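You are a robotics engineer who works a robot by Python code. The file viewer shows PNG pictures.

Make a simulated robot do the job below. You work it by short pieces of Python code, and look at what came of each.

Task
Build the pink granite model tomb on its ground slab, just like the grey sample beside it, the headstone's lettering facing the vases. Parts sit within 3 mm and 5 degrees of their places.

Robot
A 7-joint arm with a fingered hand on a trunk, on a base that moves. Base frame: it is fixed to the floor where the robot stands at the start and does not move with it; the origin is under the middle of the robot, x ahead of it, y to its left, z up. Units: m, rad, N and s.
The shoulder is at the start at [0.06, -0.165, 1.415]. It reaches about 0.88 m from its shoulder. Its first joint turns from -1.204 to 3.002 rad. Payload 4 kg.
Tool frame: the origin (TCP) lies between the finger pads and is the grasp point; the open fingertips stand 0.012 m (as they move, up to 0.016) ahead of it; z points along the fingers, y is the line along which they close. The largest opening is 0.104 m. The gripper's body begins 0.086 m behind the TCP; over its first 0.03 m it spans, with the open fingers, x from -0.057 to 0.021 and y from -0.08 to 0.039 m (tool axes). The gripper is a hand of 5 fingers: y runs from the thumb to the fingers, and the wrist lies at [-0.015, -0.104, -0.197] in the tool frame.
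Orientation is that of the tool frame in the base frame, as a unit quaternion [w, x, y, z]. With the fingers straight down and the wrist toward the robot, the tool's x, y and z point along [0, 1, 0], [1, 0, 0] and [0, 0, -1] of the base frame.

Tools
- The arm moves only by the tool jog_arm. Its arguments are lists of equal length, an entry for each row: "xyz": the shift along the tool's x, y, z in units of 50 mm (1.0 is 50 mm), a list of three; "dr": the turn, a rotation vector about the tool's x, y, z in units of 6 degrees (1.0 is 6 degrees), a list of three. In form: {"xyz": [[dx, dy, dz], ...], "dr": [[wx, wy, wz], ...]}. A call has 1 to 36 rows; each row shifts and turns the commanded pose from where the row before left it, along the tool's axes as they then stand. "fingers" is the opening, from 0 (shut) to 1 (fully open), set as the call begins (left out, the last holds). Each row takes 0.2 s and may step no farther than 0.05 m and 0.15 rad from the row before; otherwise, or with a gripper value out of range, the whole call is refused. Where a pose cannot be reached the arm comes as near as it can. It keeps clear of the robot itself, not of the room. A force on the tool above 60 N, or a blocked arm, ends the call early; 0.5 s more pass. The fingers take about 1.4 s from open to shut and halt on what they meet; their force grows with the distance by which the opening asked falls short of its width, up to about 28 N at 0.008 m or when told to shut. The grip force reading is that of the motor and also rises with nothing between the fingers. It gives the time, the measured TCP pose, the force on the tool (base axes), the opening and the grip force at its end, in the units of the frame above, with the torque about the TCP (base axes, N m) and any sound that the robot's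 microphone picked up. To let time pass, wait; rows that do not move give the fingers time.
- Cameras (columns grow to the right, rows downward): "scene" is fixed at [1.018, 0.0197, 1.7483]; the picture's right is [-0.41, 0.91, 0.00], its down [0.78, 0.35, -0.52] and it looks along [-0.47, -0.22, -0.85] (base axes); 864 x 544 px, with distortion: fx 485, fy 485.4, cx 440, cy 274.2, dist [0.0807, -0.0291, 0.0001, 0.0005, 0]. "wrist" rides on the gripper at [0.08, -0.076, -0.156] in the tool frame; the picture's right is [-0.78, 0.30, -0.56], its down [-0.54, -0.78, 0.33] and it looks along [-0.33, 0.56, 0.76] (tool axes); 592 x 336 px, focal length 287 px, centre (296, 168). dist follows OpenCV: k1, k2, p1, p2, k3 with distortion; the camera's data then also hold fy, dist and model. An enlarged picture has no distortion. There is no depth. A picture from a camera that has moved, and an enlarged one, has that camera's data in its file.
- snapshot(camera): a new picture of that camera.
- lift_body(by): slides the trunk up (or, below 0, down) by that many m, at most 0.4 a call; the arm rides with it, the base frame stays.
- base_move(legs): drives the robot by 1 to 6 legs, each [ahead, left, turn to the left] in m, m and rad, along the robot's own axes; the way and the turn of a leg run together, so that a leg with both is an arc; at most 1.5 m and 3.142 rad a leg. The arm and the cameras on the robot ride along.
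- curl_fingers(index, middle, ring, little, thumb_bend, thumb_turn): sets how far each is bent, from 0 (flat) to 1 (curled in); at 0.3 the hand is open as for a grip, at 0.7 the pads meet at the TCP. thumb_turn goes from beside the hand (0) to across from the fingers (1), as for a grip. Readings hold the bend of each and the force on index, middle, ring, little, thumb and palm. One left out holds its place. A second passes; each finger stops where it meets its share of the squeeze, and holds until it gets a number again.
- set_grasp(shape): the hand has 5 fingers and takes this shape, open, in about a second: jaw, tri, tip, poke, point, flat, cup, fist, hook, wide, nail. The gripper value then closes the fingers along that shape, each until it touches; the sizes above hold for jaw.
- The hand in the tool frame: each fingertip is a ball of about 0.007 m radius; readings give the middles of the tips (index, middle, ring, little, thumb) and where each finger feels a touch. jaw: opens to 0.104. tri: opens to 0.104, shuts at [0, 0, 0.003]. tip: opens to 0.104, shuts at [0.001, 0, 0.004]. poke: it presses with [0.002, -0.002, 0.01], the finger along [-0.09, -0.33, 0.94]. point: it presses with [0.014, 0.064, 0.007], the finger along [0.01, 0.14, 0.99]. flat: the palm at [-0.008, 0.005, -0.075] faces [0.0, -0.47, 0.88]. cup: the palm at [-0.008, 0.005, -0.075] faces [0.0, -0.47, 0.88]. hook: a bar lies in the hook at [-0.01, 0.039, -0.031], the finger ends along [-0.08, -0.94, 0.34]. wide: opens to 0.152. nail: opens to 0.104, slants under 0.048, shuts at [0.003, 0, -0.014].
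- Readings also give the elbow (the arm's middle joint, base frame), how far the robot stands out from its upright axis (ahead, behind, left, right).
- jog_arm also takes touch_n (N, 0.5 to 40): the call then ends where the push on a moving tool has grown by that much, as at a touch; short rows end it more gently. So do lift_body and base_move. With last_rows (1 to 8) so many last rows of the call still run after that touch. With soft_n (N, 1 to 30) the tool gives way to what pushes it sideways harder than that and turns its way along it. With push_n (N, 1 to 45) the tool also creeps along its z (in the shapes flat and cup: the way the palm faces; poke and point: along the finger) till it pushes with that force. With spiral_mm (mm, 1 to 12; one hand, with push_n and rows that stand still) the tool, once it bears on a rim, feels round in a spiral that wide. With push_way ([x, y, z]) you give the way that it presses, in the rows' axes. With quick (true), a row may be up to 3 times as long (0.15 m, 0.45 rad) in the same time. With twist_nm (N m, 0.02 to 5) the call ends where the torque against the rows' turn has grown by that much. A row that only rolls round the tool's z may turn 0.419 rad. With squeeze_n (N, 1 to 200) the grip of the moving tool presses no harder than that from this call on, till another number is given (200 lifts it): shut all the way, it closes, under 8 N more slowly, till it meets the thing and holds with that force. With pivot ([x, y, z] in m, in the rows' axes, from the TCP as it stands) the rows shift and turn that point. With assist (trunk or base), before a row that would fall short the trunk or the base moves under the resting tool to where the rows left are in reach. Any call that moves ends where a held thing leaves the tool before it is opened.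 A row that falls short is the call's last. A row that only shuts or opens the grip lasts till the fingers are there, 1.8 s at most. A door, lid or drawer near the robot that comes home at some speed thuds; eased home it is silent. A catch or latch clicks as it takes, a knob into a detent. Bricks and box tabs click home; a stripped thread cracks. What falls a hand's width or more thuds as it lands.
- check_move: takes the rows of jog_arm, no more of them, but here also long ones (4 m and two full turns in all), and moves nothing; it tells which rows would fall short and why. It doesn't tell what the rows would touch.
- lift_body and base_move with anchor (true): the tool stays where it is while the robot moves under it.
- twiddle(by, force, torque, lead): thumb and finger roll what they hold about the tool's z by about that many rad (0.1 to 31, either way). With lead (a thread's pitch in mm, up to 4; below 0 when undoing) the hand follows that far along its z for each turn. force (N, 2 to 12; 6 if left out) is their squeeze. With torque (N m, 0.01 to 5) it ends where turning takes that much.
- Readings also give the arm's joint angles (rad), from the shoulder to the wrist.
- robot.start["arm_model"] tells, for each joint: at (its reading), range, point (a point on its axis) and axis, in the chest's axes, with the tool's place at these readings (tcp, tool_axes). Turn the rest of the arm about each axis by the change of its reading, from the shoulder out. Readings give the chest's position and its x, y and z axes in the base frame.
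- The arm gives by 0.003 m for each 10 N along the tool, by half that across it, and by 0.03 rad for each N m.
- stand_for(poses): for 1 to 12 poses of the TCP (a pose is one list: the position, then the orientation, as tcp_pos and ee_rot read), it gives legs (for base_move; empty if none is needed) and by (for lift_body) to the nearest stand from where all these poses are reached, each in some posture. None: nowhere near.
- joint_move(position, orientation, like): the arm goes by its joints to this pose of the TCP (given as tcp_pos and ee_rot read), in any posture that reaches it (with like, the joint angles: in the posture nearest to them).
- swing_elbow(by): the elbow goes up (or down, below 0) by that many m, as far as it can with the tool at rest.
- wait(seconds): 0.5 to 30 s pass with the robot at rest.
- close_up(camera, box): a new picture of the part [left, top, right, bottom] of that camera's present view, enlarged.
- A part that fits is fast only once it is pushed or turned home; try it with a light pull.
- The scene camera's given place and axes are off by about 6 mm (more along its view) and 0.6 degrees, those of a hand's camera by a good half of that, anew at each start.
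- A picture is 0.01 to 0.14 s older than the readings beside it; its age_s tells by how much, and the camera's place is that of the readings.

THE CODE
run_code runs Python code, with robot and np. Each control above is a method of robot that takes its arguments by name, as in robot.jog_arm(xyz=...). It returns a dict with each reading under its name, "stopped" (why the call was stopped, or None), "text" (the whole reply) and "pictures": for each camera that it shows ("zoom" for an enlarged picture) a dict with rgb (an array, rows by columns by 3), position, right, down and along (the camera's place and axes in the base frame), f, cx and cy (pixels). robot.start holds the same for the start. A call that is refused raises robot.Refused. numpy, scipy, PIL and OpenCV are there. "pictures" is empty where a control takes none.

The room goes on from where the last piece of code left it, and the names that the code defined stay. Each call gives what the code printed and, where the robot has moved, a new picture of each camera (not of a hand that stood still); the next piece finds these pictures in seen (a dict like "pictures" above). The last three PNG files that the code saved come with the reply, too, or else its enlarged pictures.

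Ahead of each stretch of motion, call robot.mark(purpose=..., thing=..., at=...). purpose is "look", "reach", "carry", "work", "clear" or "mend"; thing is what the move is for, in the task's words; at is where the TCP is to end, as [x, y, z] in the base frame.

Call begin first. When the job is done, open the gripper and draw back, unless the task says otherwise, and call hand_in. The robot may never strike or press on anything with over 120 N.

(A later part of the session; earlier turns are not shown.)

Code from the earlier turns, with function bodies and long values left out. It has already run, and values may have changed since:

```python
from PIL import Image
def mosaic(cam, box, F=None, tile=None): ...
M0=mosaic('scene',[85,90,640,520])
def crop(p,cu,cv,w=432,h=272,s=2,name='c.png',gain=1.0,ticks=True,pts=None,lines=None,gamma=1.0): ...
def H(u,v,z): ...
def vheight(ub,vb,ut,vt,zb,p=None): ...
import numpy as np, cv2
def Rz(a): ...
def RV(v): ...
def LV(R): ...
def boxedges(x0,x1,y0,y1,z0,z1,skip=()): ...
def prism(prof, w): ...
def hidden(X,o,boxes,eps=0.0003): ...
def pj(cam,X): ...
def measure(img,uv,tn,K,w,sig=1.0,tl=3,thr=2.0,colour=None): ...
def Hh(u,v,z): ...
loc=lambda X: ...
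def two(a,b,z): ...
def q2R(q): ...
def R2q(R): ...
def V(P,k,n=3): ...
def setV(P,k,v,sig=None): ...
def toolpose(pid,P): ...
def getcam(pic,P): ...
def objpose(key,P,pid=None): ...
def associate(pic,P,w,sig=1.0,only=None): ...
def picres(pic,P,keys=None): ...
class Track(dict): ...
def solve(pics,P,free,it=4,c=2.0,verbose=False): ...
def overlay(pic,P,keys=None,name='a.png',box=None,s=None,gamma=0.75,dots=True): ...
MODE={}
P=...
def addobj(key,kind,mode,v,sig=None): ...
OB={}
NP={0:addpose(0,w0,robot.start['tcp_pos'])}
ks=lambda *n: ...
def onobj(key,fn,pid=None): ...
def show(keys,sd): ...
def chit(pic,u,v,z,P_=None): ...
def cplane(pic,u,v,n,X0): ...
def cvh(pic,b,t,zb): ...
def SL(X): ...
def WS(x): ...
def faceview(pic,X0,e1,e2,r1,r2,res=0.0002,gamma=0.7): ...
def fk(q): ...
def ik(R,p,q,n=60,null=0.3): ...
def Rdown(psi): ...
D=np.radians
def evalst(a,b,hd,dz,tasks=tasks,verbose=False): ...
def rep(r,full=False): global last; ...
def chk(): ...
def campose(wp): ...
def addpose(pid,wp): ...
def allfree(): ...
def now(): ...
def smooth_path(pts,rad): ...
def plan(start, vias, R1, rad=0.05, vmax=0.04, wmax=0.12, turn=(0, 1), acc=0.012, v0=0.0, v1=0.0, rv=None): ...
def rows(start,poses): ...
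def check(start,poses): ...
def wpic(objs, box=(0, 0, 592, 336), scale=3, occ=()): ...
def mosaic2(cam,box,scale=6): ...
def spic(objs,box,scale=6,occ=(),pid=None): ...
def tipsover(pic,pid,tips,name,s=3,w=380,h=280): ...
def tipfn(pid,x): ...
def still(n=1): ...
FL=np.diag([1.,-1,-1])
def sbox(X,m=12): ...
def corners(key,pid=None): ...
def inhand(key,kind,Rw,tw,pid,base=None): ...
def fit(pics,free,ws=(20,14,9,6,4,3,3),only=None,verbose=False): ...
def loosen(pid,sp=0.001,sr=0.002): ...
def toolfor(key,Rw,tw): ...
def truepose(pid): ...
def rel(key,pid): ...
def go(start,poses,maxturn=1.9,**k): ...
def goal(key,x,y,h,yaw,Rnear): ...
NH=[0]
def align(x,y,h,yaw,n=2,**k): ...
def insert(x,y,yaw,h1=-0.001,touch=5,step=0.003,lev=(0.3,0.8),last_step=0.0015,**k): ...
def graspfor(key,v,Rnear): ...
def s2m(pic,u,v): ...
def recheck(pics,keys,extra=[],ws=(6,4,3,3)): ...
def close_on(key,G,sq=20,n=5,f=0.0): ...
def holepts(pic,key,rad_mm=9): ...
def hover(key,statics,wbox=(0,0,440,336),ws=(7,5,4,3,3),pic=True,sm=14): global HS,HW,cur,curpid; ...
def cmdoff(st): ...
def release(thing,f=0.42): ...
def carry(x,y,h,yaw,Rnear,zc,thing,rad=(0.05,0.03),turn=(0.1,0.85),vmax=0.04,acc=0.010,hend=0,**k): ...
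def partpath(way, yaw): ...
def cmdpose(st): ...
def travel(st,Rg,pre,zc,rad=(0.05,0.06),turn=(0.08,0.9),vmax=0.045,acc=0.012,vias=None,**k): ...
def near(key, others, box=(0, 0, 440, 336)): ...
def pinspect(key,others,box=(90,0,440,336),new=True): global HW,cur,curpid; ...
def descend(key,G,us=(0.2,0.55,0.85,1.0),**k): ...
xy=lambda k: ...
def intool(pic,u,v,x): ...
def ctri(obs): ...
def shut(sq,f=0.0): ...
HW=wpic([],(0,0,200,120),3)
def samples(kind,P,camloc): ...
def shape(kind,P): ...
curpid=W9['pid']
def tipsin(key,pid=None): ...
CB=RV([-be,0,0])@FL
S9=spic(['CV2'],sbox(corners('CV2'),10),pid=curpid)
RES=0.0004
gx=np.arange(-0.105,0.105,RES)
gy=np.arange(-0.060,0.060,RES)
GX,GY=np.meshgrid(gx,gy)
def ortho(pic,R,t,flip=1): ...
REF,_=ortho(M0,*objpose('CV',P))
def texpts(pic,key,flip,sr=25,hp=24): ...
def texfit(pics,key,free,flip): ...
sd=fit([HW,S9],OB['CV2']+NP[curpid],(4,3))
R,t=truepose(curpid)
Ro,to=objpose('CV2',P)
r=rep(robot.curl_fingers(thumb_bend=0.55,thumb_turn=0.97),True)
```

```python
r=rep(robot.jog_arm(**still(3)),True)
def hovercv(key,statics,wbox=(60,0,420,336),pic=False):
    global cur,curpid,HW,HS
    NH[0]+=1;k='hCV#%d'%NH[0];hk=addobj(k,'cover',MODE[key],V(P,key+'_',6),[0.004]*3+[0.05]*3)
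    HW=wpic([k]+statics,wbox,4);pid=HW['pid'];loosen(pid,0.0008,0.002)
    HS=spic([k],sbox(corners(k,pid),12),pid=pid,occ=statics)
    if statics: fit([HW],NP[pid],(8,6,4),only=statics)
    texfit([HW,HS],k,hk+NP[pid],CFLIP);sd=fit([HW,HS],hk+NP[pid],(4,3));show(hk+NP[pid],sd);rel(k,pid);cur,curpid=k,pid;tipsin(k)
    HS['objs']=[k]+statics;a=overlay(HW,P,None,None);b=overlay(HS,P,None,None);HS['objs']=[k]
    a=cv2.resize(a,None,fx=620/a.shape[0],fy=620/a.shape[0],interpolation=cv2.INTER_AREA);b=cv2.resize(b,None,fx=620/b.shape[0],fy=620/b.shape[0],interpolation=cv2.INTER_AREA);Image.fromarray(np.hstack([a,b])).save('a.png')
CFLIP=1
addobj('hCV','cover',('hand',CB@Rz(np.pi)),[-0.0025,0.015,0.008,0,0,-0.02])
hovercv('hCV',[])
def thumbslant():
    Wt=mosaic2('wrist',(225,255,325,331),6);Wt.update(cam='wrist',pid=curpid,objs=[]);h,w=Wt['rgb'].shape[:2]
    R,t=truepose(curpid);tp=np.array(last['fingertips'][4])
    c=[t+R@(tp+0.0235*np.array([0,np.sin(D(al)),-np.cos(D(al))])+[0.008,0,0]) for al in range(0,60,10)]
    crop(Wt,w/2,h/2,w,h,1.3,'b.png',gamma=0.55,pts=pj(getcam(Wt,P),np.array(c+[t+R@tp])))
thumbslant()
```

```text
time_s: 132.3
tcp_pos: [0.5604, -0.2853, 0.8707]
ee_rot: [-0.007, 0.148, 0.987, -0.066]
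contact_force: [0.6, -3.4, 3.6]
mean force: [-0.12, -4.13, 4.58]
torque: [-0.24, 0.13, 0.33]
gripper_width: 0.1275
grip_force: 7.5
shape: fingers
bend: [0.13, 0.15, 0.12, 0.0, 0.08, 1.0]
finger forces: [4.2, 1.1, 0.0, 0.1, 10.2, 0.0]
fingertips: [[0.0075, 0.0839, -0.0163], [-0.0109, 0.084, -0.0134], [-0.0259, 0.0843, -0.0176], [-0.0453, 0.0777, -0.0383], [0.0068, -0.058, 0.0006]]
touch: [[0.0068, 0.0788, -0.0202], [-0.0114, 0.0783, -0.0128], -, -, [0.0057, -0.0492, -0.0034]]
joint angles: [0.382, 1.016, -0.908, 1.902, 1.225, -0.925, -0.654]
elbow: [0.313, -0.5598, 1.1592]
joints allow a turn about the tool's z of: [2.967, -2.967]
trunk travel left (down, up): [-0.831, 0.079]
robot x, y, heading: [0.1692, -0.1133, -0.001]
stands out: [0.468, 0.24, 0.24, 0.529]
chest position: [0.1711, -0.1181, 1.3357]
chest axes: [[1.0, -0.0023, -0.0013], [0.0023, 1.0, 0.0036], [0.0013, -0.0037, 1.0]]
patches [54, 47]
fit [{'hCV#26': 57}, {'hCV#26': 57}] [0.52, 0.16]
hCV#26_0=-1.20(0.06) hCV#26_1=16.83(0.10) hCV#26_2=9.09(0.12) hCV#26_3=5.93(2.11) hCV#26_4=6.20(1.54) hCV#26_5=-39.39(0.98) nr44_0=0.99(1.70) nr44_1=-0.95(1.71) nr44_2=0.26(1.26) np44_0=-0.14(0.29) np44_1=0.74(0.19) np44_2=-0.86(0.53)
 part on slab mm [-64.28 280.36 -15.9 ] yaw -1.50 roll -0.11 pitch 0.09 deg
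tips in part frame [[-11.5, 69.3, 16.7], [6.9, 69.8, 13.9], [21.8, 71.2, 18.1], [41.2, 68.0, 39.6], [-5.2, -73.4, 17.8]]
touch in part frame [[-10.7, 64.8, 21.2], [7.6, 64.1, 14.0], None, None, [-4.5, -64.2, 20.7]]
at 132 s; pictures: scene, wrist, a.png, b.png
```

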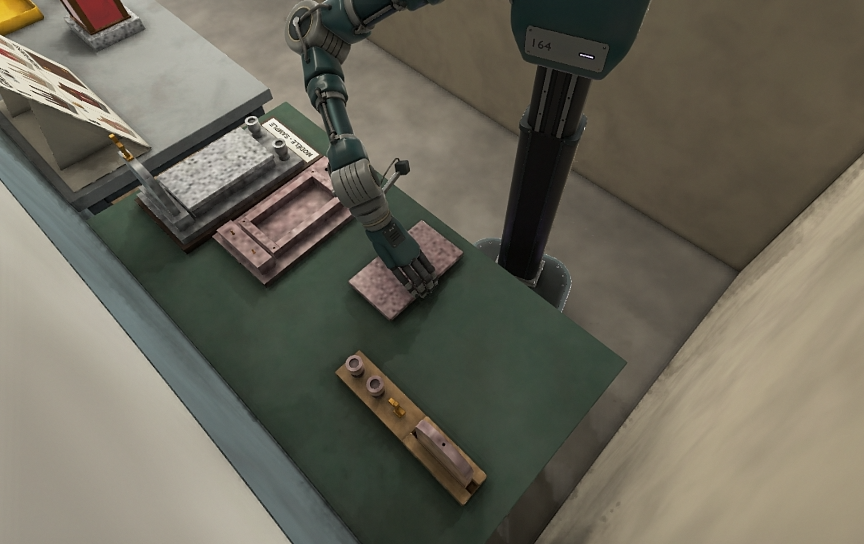

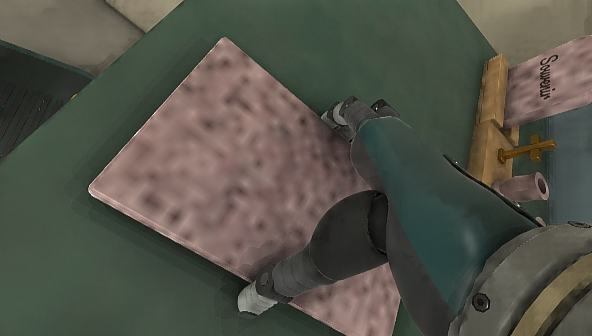

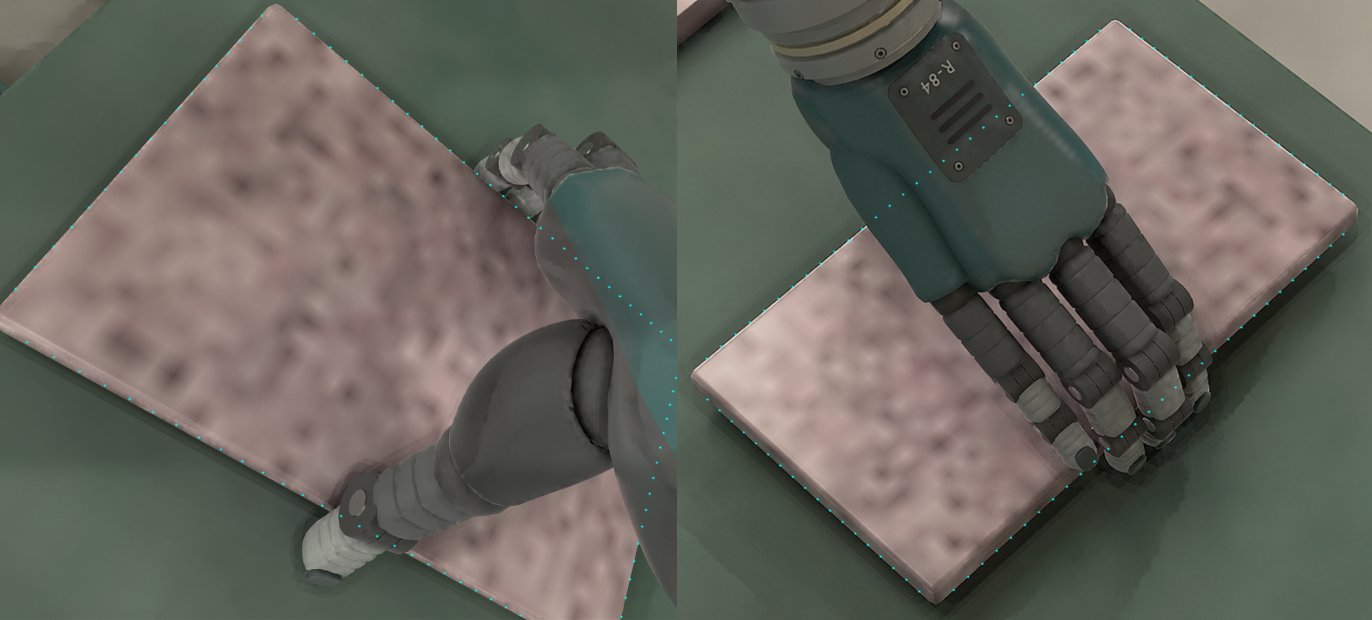

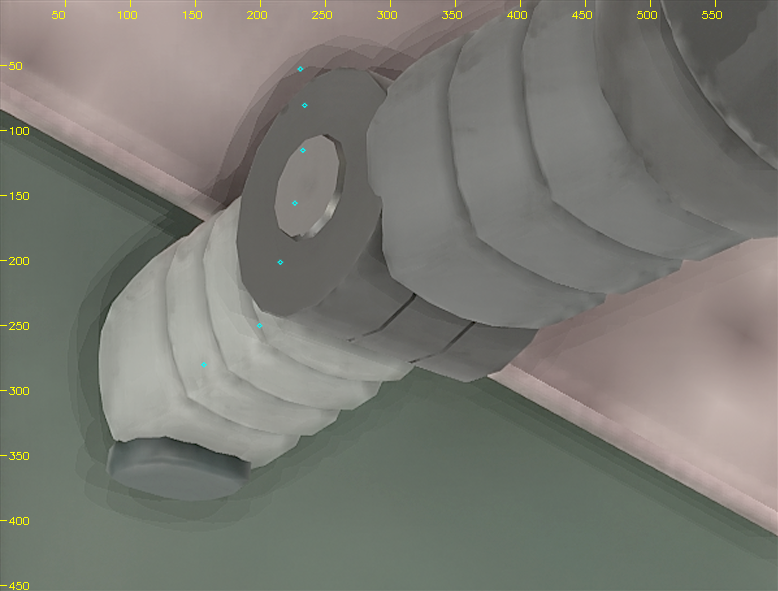

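```python
robot.mark(purpose='mend',thing='cover slab, thumb set anew',at=truepose(curpid)[1].tolist())
r=rep(robot.curl_fingers(thumb_bend=0.26,thumb_turn=1.0));print(r['fingertips'],r['bend'],r.get('touch'))
hovercv(cur,[]);thumbslant()
```

```text
t 133.5 stop None tcp [0.5586, -0.2828, 0.8696] [-0.009, 0.152, 0.987, -0.06] F [1.0, 1.3, 0.3] T [0.03, 0.01, 0.01] w 0.1345 g 1.2 ff [2.3, 0.1, 0.0, 0.1, 0.1, 0.1]
[[0.0048, 0.0816, -0.0147], [-0.0113, 0.0824, -0.0124], [-0.0259, 0.0843, -0.0176], [-0.0453, 0.0777, -0.0383], [-0.0004, -0.0675, -0.0022]] [0.15, 0.16, 0.12, 0.0, 0.24, 1.0] [[0.0064, 0.0746, -0.0198], None, None, None, None]
patches [54, 47]
fit [{'hCV#27': 53}, {'hCV#27': 56}] [0.59, 0.19]
hCV#27_0=-3.32(0.05) hCV#27_1=13.82(0.10) hCV#27_2=7.69(0.12) hCV#27_3=-4.89(2.14) hCV#27_4=3.69(1.61) hCV#27_5=-29.45(0.95) nr45_0=1.01(1.71) nr45_1=-1.75(1.72) nr45_2=-0.28(1.25) np45_0=-0.78(0.29) np45_1=0.10(0.19) np45_2=-0.50(0.53)
 part on slab mm [-64.27 280.35 -15.86] yaw -1.51 roll -0.13 pitch 0.12 deg
tips in part frame [[-10.2, 69.6, 14.4], [5.9, 70.6, 12.1], [20.4, 73.6, 17.1], [39.8, 70.0, 38.5], [-0.6, -79.7, 19.2]]
touch in part frame [[-11.7, 63.2, 20.3], None, None, None, None]
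at 134 s; pictures: scene, wrist, a.png, b.png
```

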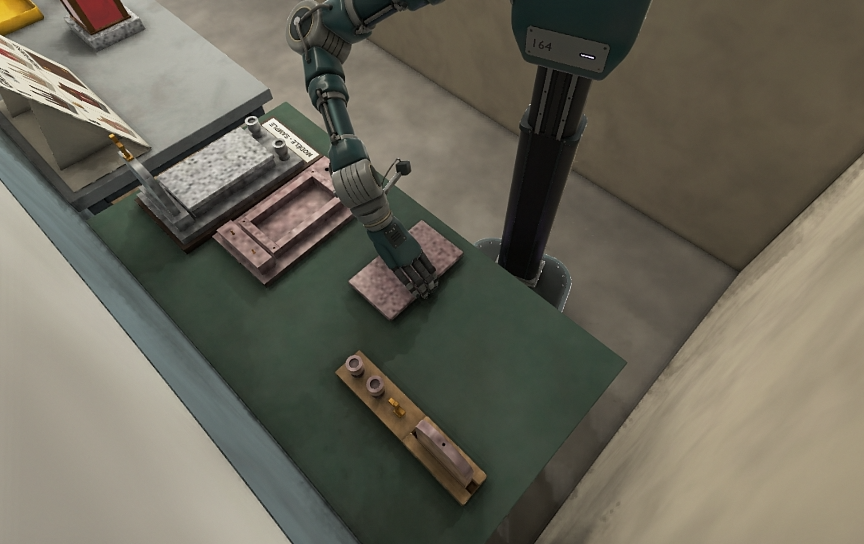

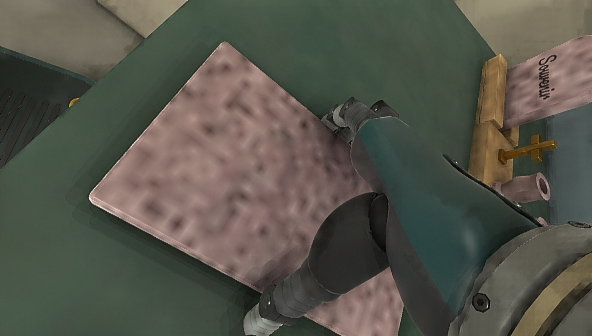

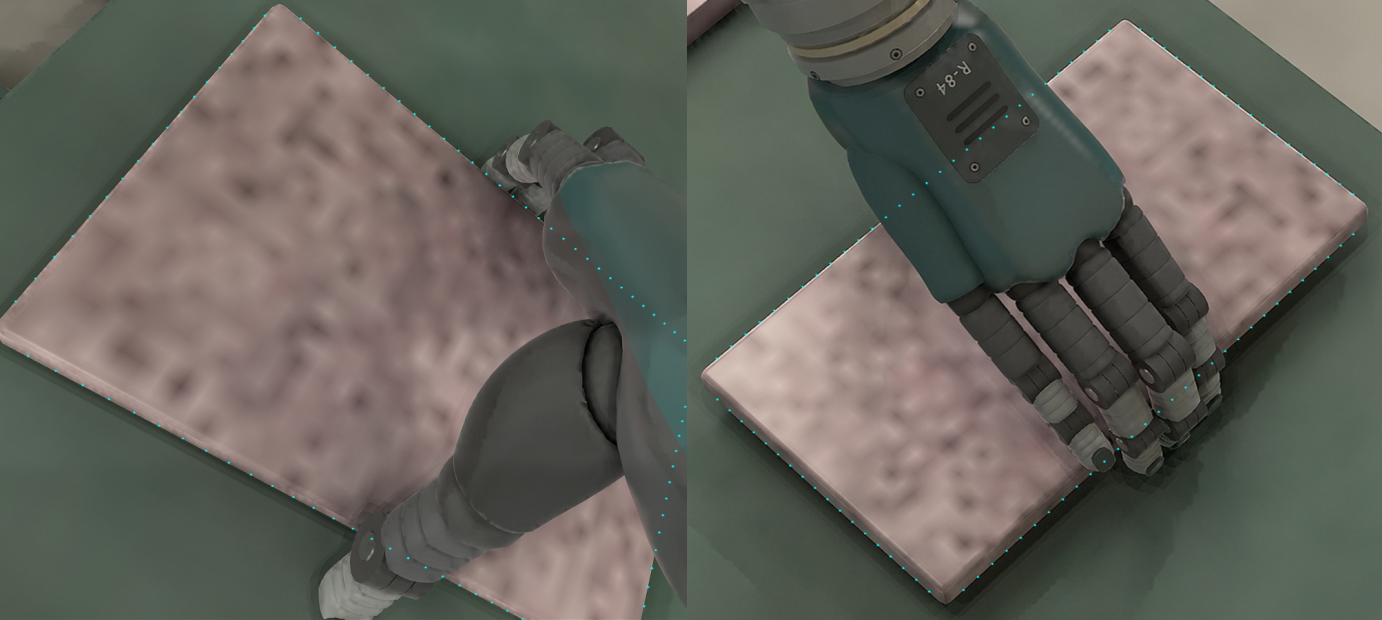

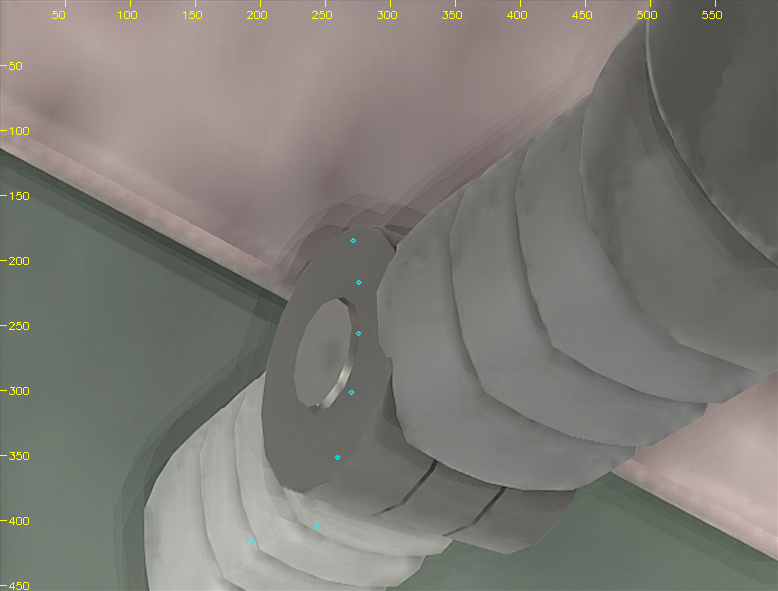

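```python
robot.mark(purpose='reach',thing='cover slab',at=truepose(curpid)[1].tolist())
r=rep(robot.curl_fingers(thumb_bend=0.55,index=0.4,middle=0.4,ring=0.4));print(r['fingertips'],r['bend'],r.get('touch'),r.get('mean force'))
r=rep(robot.jog_arm(**still(2)));print(r['fingertips'],r['bend'],r.get('touch'),r.get('mean force'))
hovercv(cur,[]);thumbslant()
```

```text
t 134.7 stop None tcp [0.561, -0.28, 0.8713] [-0.007, 0.149, 0.987, -0.057] F [2.3, 4.2, 5.3] T [0.17, -0.12, 0.32] w 0.1255 g 19.2 ff [7.4, 4.8, 9.7, 0.1, 16.1, 0.0]
[[0.0073, 0.0777, -0.0107], [-0.0124, 0.0773, -0.0058], [-0.0298, 0.0752, -0.0102], [-0.0453, 0.0777, -0.0383], [0.002, -0.0621, -0.0009]] [0.18, 0.2, 0.2, 0.0, 0.0, 1.0] [[0.008, 0.0719, -0.0177], [-0.011, 0.0716, -0.0063], [-0.0289, 0.0715, -0.0094], None, [0.0021, -0.0563, -0.0024]] [1.87, 3.52, 4.05]
t 135.2 stop None tcp [0.5611, -0.2803, 0.8713] [-0.005, 0.147, 0.987, -0.058] F [2.7, 4.0, 4.9] T [0.16, -0.05, 0.28] w 0.126 g 18.3 ff [6.7, 5.1, 10.1, 0.0, 16.2, 0.0]
[[0.0073, 0.0777, -0.0107], [-0.0124, 0.0773, -0.0058], [-0.0298, 0.0752, -0.0102], [-0.0453, 0.0777, -0.0383], [0.003, -0.0624, -0.0011]] [0.18, 0.2, 0.2, 0.0, 0.0, 1.0] [[0.0078, 0.0723, -0.0168], [-0.0111, 0.0729, -0.0055], [-0.0297, 0.0704, -0.0116], None, [0.002, -0.0567, -0.0018]] [2.38, 3.06, 4.68]
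patches [56, 47]
fit [{'hCV#28': 54}, {'hCV#28': 56}] [0.57, 0.21]
hCV#28_0=-1.84(0.06) hCV#28_1=10.14(0.10) hCV#28_2=10.82(0.12) hCV#28_3=-10.84(2.17) hCV#28_4=5.25(1.52) hCV#28_5=-55.17(0.99) nr46_0=1.37(1.72) nr46_1=-1.12(1.71) nr46_2=0.78(1.26) np46_0=-0.88(0.29) np46_1=-0.29(0.19) np46_2=-0.33(0.53)
 part on slab mm [-64.48 277.85 -15.59] yaw -2.29 roll -0.13 pitch 0.06 deg
tips in part frame [[-13.0, 68.9, 13.9], [6.7, 69.0, 9.2], [24.2, 68.4, 13.9], [39.2, 74.8, 41.7], [-1.0, -71.0, 19.8]]
touch in part frame [[-13.3, 64.2, 20.6], [5.7, 64.6, 9.4], [24.3, 63.8, 15.8], None, [-0.4, -65.2, 19.8]]
at 135 s; pictures: scene, wrist, a.png, b.png
```

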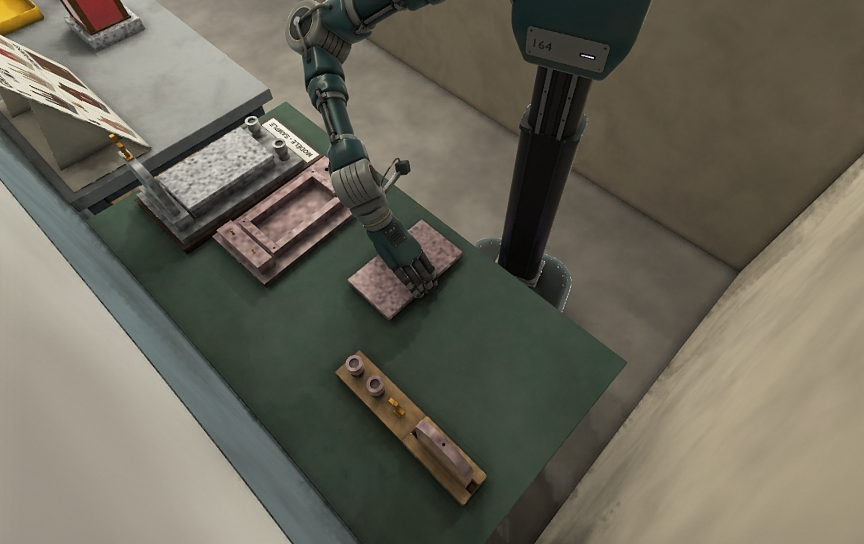

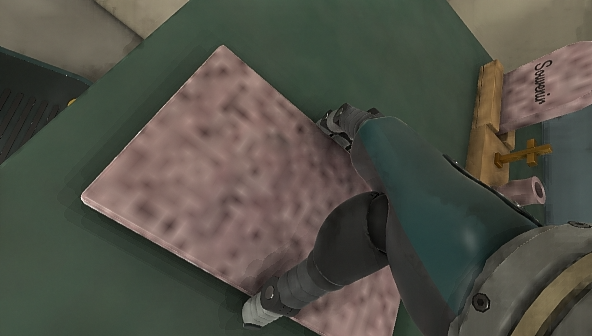

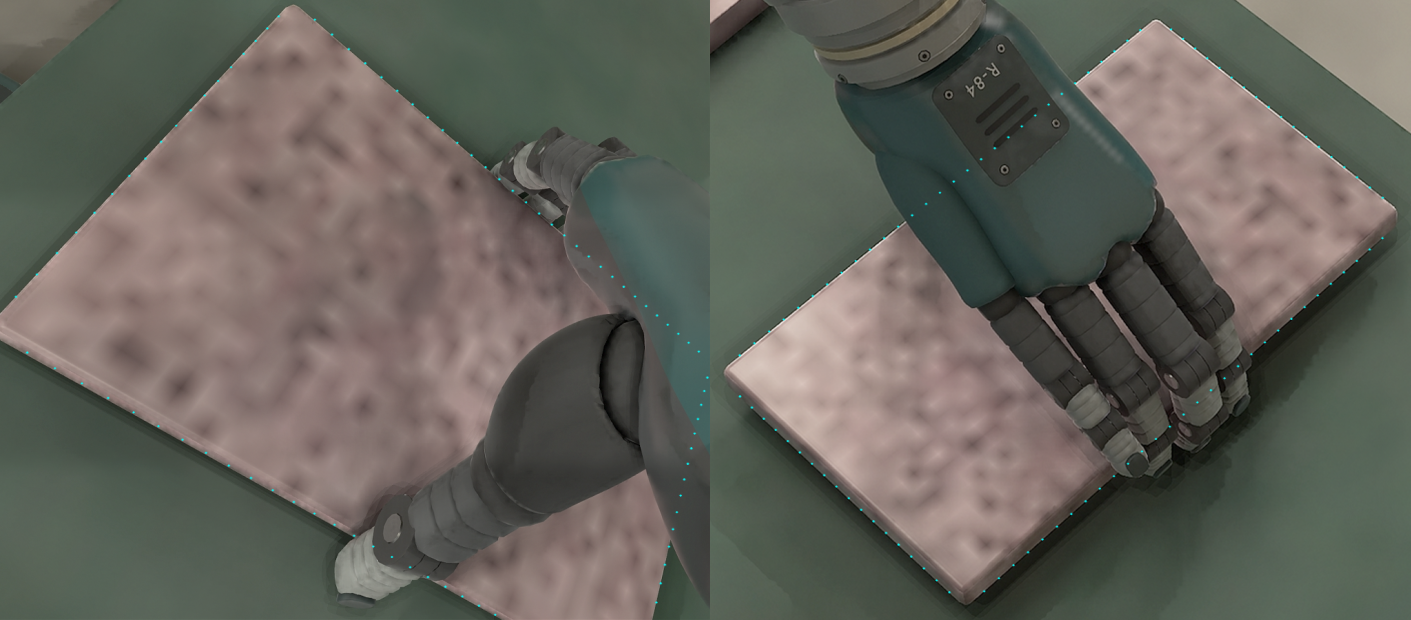

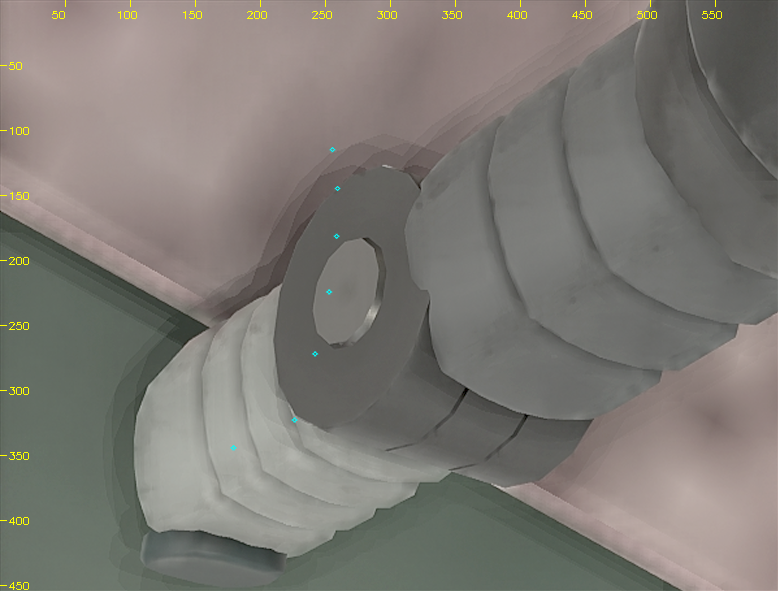

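```python
st=truepose(curpid)
robot.mark(purpose='carry',thing='cover slab',at=(st[1]+[0,0,0.009]).tolist())
ps=[(st[0],st[1]+[0,0,h]) for h in(0.0015,0.003,0.005,0.007,0.009,0.009,0.009)]
r=go(st,ps);print(r['fingertips'],r['bend'],r.get('touch'),r.get('mean force'))
hovercv(cur,[])
```

```text
t 137.1 stop None tcp [0.5615, -0.2825, 0.881] [-0.01, 0.15, 0.986, -0.067] F [2.8, 3.8, 3.6] T [-0.29, 0.18, -0.14] w 0.1074 g 5.8 ff [2.3, 1.1, 2.5, 0.0, 5.8, 0.0]
 rows 7 off mm [-0.24 -2.67 -0.26] mrad [-18.5  10.6  -8.8] SL [-0.0656  0.2663  0.0208] q [0.393, 1.025, -0.901, 1.923, 1.229, -0.944, -0.63] trunk [-0.831, 0.079]
[[0.0078, 0.0661, -0.0034], [-0.0115, 0.0637, -0.0018], [-0.0288, 0.0599, -0.0038], [-0.0453, 0.0777, -0.0383], [0.019, -0.0562, 0.001]] [0.28, 0.28, 0.3, 0.0, 0.04, 0.9] [[0.0079, 0.0616, -0.0024], [-0.0102, 0.0574, -0.0006], [-0.0285, 0.0544, -0.0033], None, [0.0168, -0.0584, 0.0077]] [3.78, 3.64, 4.34]
patches [54, 46]
fit [{'hCV#29': 59}, {'hCV#29': 55}] [0.42, 0.19]
hCV#29_0=3.55(0.05) hCV#29_1=-1.63(0.09) hCV#29_2=21.12(0.12) hCV#29_3=8.17(2.14) hCV#29_4=2.54(1.38) hCV#29_5=-152.28(0.96) nr47_0=0.85(1.71) nr47_1=-0.88(1.70) nr47_2=-0.40(1.28) np47_0=0.42(0.28) np47_1=1.12(0.19) np47_2=-0.69(0.52)
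 part on slab mm [-69.11 263.12 -16.38] yaw -8.38 roll -0.18 pitch 0.06 deg
tips in part frame [[-14.9, 68.9, 15.6], [4.6, 69.2, 14.4], [22.2, 68.4, 16.9], [35.1, 92.7, 48.8], [-7.5, -53.3, 26.9]]
touch in part frame [[-14.3, 64.3, 15.2], [4.3, 62.7, 14.0], [22.7, 62.9, 17.1], None, [-4.9, -56.0, 20.6]]
at 137 s; pictures: scene, wrist, a.png
```

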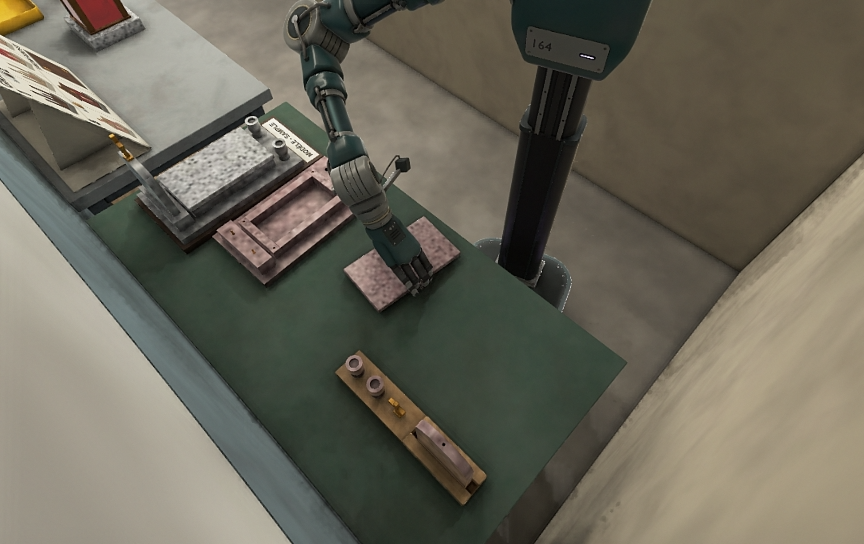

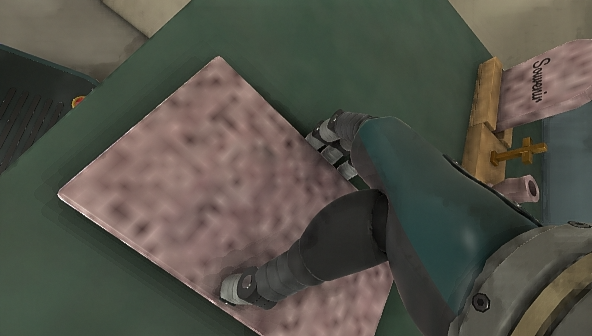

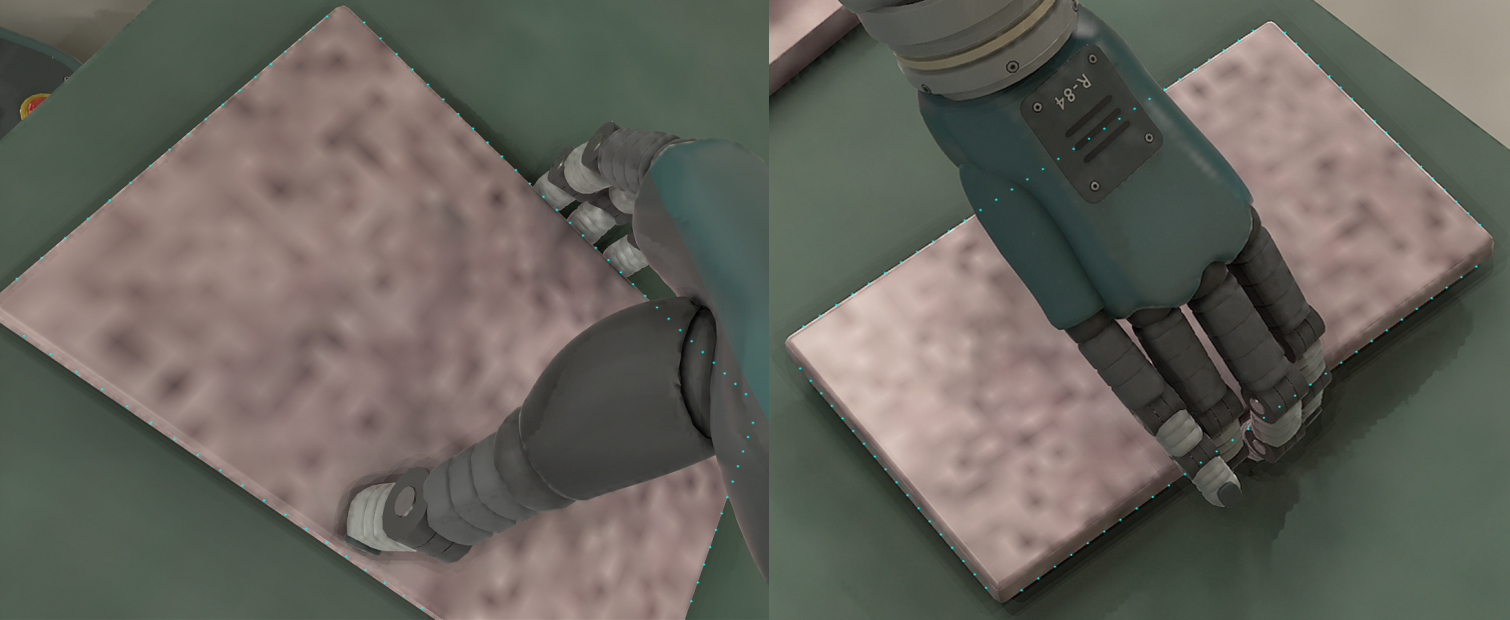

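```python
Ro,to=objpose(cur,P,curpid);yw=np.arctan2(Ro[1,0],Ro[0,0]);OB['CV3']=addobj('CV3','cover',('table',),[to[0],to[1],yw])
be=D(5.2);CB=RV([-be,0,0])@FL;CG=(CB,[-0.003,0.0115,0.0052],[0,0,0])
st=truepose(curpid);Rg,g=graspfor('CV3',CG,st[0])
robot.mark(purpose='mend',thing='cover slab, new grip',at=g.tolist())
r=rep(robot.jog_arm(**still(1),fingers=1.0,squeeze_n=200));print(r['fingertips'],r['bend'],r.get('touch'))
def tablecv(key):
    global curpid,HW,HS
    HW=wpic([key],(40,0,420,336),4);curpid=HW['pid'];loosen(curpid,0.0008,0.002);HS=spic([key],sbox(corners(key),12),pid=curpid)
    fr=OB[key]+NP[curpid];texfit([HW,HS],key,fr,1);sd=fit([HW,HS],fr,(4,3));show(fr,sd)
    R,t=truepose(curpid);Ro,to=objpose(key,P);print('part in tool',(R.T@(to-t)*1000).round(1),np.degrees(LV(Rz(np.pi).T@FL.T@R.T@Ro)).round(1));tipsin(key);overlay(HW,P,None,'a.png')
tablecv('CV3')
st=truepose(curpid);Rg,g=graspfor('CV3',CG,st[0]);rv=LV(Rg@st[0].T);print(np.degrees(rv),g-st[1])
ps=[(RV(rv*a)@st[0],st[1]+(g-st[1])*[b,b,c]) for a,b,c in((0.35,0.15,0.2),(0.75,0.45,0.6),(1,0.8,0.9),(1,1,1))]
Ro,to=objpose('CV3',P)
for R,t in ps: print((((np.array(last['fingertips'])@R.T+t-to)@Ro)*1000).round(0).tolist())
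```

```text
t 137.8 stop None tcp [0.5586, -0.2831, 0.8805] [-0.01, 0.151, 0.986, -0.066] F [0.0, 1.1, 2.6] T [-0.17, 0.08, 0.05] w 0.1252 g 0.1 ff [0.0, 0.0, 0.1, 0.0, 2.6, 0.1]
[[0.0089, 0.0679, -0.0053], [-0.0108, 0.0663, -0.0027], [-0.0291, 0.062, -0.0025], [-0.0453, 0.0777, -0.0383], [0.0156, -0.0584, -0.0001]] [0.26, 0.27, 0.29, 0.0, 0.16, 0.9] [None, None, None, None, [0.0139, -0.0616, 0.008]]
patches [55, 46]
fit [{'CV3': 57}, {'CV3': 54}] [0.54, 0.18]
CV3_0=554.17(0.07) CV3_1=-287.27(0.06) CV3_2=-434.52(0.74) nr48_0=2.66(1.56) nr48_1=-0.68(1.40) nr48_2=1.04(1.14) np48_0=-2.41(0.09) np48_1=0.32(0.10) np48_2=-1.58(0.12)
part in tool [ 2.5 -2.  19.2] [ 7.3  0.5 -7.5]
tips in part frame [[-15.9, 71.0, 15.4], [3.9, 71.7, 13.0], [22.6, 69.8, 13.4], [36.0, 91.9, 46.9], [-6.0, -54.7, 26.3]]
touch in part frame [None, None, None, None, [-3.8, -58.7, 18.6]]
[ 1.9606 -0.7444 -7.542 ] [-0.011  -0.0122 -0.0125]
[[-14.0, 69.0, 14.0], [6.0, 69.0, 11.0], [25.0, 67.0, 12.0], [39.0, 88.0, 45.0], [-9.0, -57.0, 23.0]]
[[-11.0, 65.0, 10.0], [8.0, 64.0, 7.0], [27.0, 61.0, 8.0], [42.0, 80.0, 42.0], [-14.0, -61.0, 17.0]]
[[-11.0, 60.0, 7.0], [9.0, 58.0, 4.0], [27.0, 54.0, 4.0], [43.0, 73.0, 39.0], [-18.0, -66.0, 13.0]]
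[[-12.0, 57.0, 5.0], [8.0, 55.0, 3.0], [26.0, 51.0, 3.0], [42.0, 70.0, 37.0], [-19.0, -69.0, 12.0]]
at 138 s; pictures: scene, wrist, a.png
```

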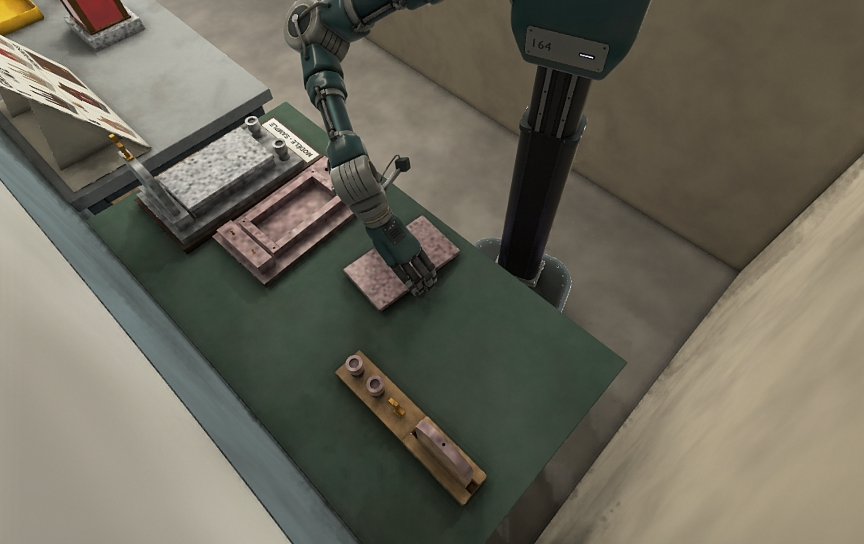

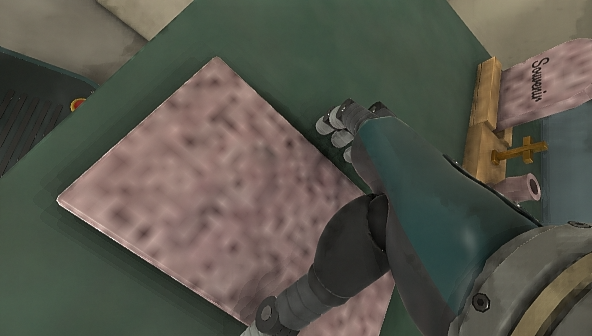

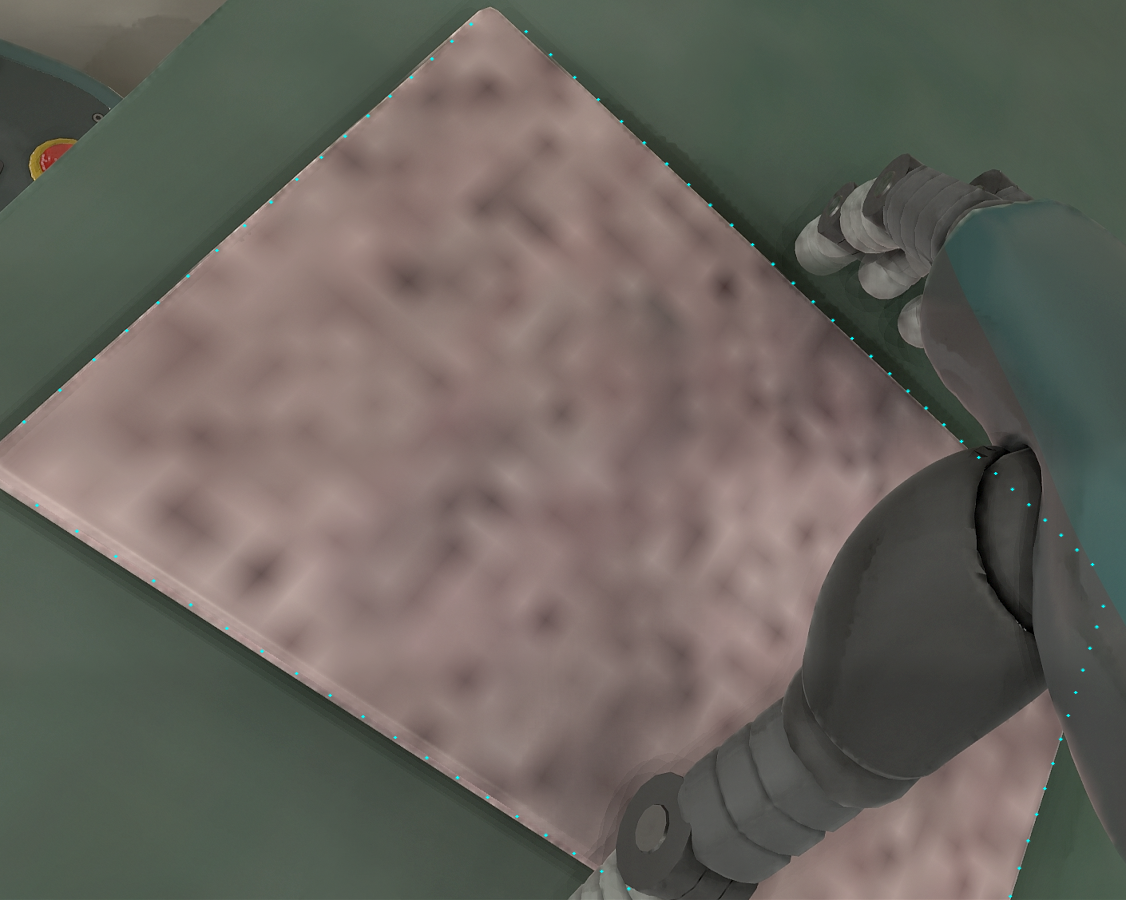

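```python
r=rep(robot.jog_arm(**still(2)));print(r['fingertips'],r['bend'],r.get('touch'))
tablecv('CV3')
st=truepose(curpid);Rg,g=graspfor('CV3',CG,st[0]);rv=LV(Rg@st[0].T);print(np.degrees(rv),g-st[1])
ps=[(RV(rv*a)@st[0],st[1]+(g-st[1])*[b,b,c]) for a,b,c in((0.35,0.15,0.2),(0.75,0.45,0.6),(1,0.8,0.9),(1,1,1))]
Ro,to=objpose('CV3',P)
for R,t in ps: print((((np.array(last['fingertips'])@R.T+t-to)@Ro)*1000).round(0).tolist())
```

```text
t 138.8 stop None tcp [0.559, -0.2831, 0.879] [-0.008, 0.151, 0.987, -0.061] F [-0.2, 0.5, -0.2] T [-0.04, 0.0, -0.02] w 0.1521 g 0.0 ff [0.0, 0.0, 0.1, 0.1, 0.0, 0.0]
[[0.006, 0.0816, -0.0142], [-0.0107, 0.0828, -0.0125], [-0.0283, 0.084, -0.0171], [-0.0453, 0.0777, -0.0383], [-0.0002, -0.0848, -0.0145]] [0.15, 0.16, 0.12, 0.0, 0.0, 1.0] None
patches [56, 45]
fit [{'CV3': 57}, {'CV3': 52}] [0.42, 0.15]
CV3_0=554.16(0.07) CV3_1=-287.29(0.06) CV3_2=-434.55(0.75) nr49_0=1.14(1.46) nr49_1=-1.72(1.35) nr49_2=0.00(1.14) np49_0=-1.14(0.09) np49_1=0.09(0.10) np49_2=-0.42(0.12)
part in tool [ 2.6 -2.8 19.1] [ 6.7  0.6 -7.5]
tips in part frame [[-14.8, 86.6, 23.2], [1.6, 89.7, 21.4], [18.8, 93.7, 25.9], [36.1, 92.2, 47.7], [12.8, -76.4, 43.0]]
[ 1.4805 -0.4343 -7.4694] [-0.0113 -0.0127 -0.0124]
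[[-12.0, 85.0, 21.0], [5.0, 87.0, 20.0], [22.0, 90.0, 24.0], [39.0, 88.0, 46.0], [8.0, -80.0, 40.0]]
[[-9.0, 80.0, 17.0], [8.0, 82.0, 16.0], [25.0, 84.0, 20.0], [42.0, 80.0, 42.0], [3.0, -85.0, 34.0]]
[[-8.0, 75.0, 14.0], [9.0, 76.0, 12.0], [26.0, 77.0, 17.0], [43.0, 73.0, 39.0], [-2.0, -91.0, 30.0]]
[[-9.0, 72.0, 13.0], [8.0, 73.0, 11.0], [25.0, 74.0, 16.0], [42.0, 70.0, 37.0], [-3.0, -94.0, 28.0]]
at 139 s; pictures: scene, wrist, a.png
```

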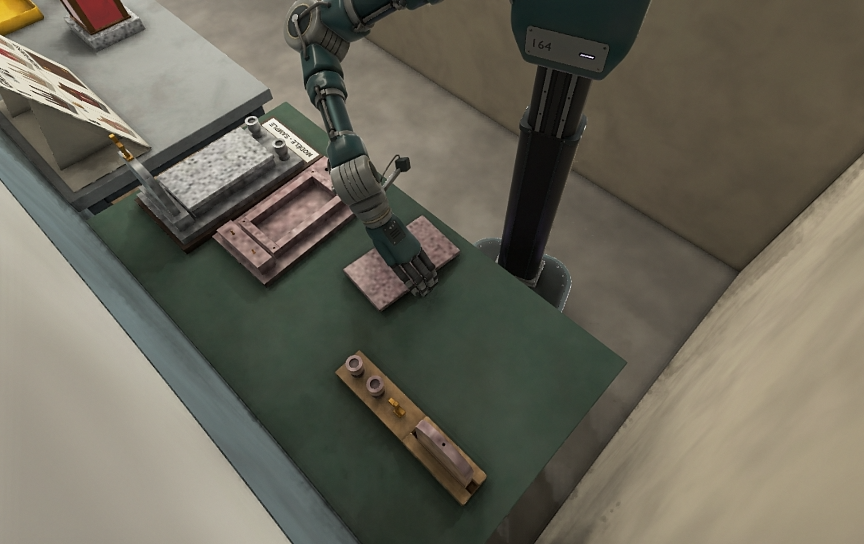

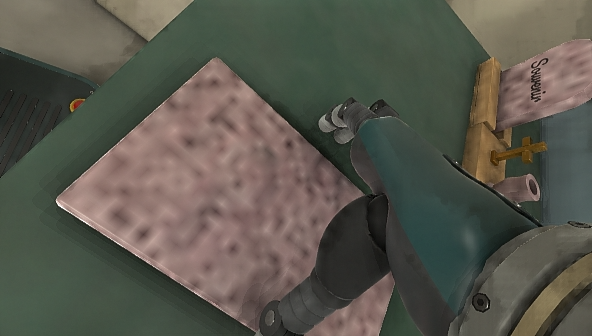

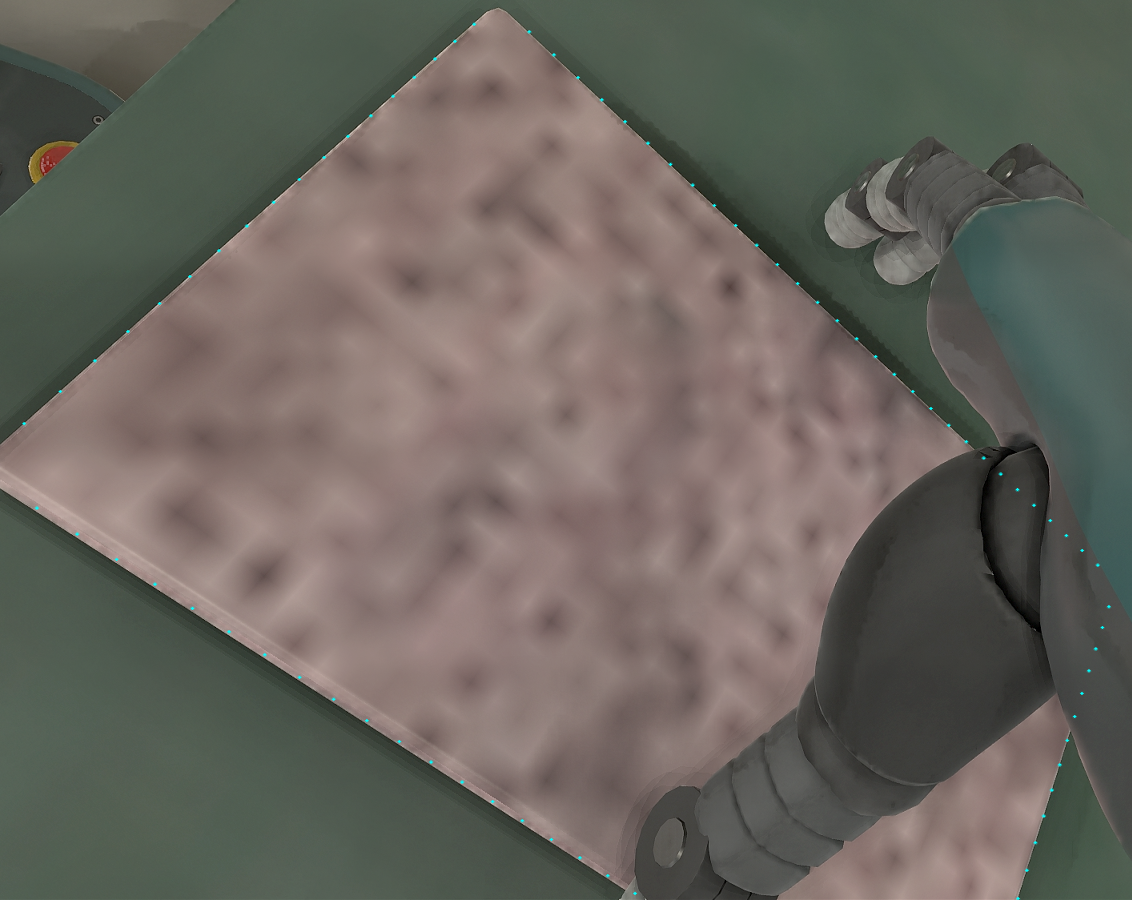

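```python
r=go(st,ps,maxturn=0.2);print(r['fingertips'],r.get('touch'));tablecv('CV3')
```

```text
t 140.1 stop None tcp [0.5463, -0.2954, 0.8657] [-0.01, 0.215, 0.975, -0.047] F [-0.2, 0.4, 0.4] T [0.03, 0.03, 0.04] w 0.1521 g 0.1 ff [0.1, 0.0, 0.0, 0.1, 0.0, 0.1]
 rows 4 off mm [ 0.18  0.46 -1.72] mrad [-4.5  0.9  2.6] SL [-0.0742  0.2514  0.0045] q [0.286, 1.08, -0.876, 1.944, 1.18, -0.798, -0.527] trunk [-0.831, 0.079]
[[0.006, 0.0816, -0.0142], [-0.0107, 0.0828, -0.0125], [-0.0283, 0.084, -0.0171], [-0.0453, 0.0777, -0.0383], [-0.0002, -0.0848, -0.0145]] None
patches [54, 49]
fit [{'CV3': 53}, {'CV3': 54}] [0.6, 0.19]
CV3_0=554.12(0.07) CV3_1=-287.27(0.06) CV3_2=-434.19(0.74) nr50_0=1.51(1.42) nr50_1=-1.87(1.57) nr50_2=-0.61(1.14) np50_0=-0.69(0.09) np50_1=-0.06(0.10) np50_2=0.93(0.14)
part in tool [-3.6 11.3  4.4] [ 5.3  0.1 -0.1]
tips in part frame [[-9.7, 71.7, 12.0], [7.0, 72.8, 10.2], [24.6, 74.4, 14.7], [41.5, 70.2, 36.4], [-3.3, -93.9, 27.7]]
at 140 s; pictures: scene, wrist, a.png
```

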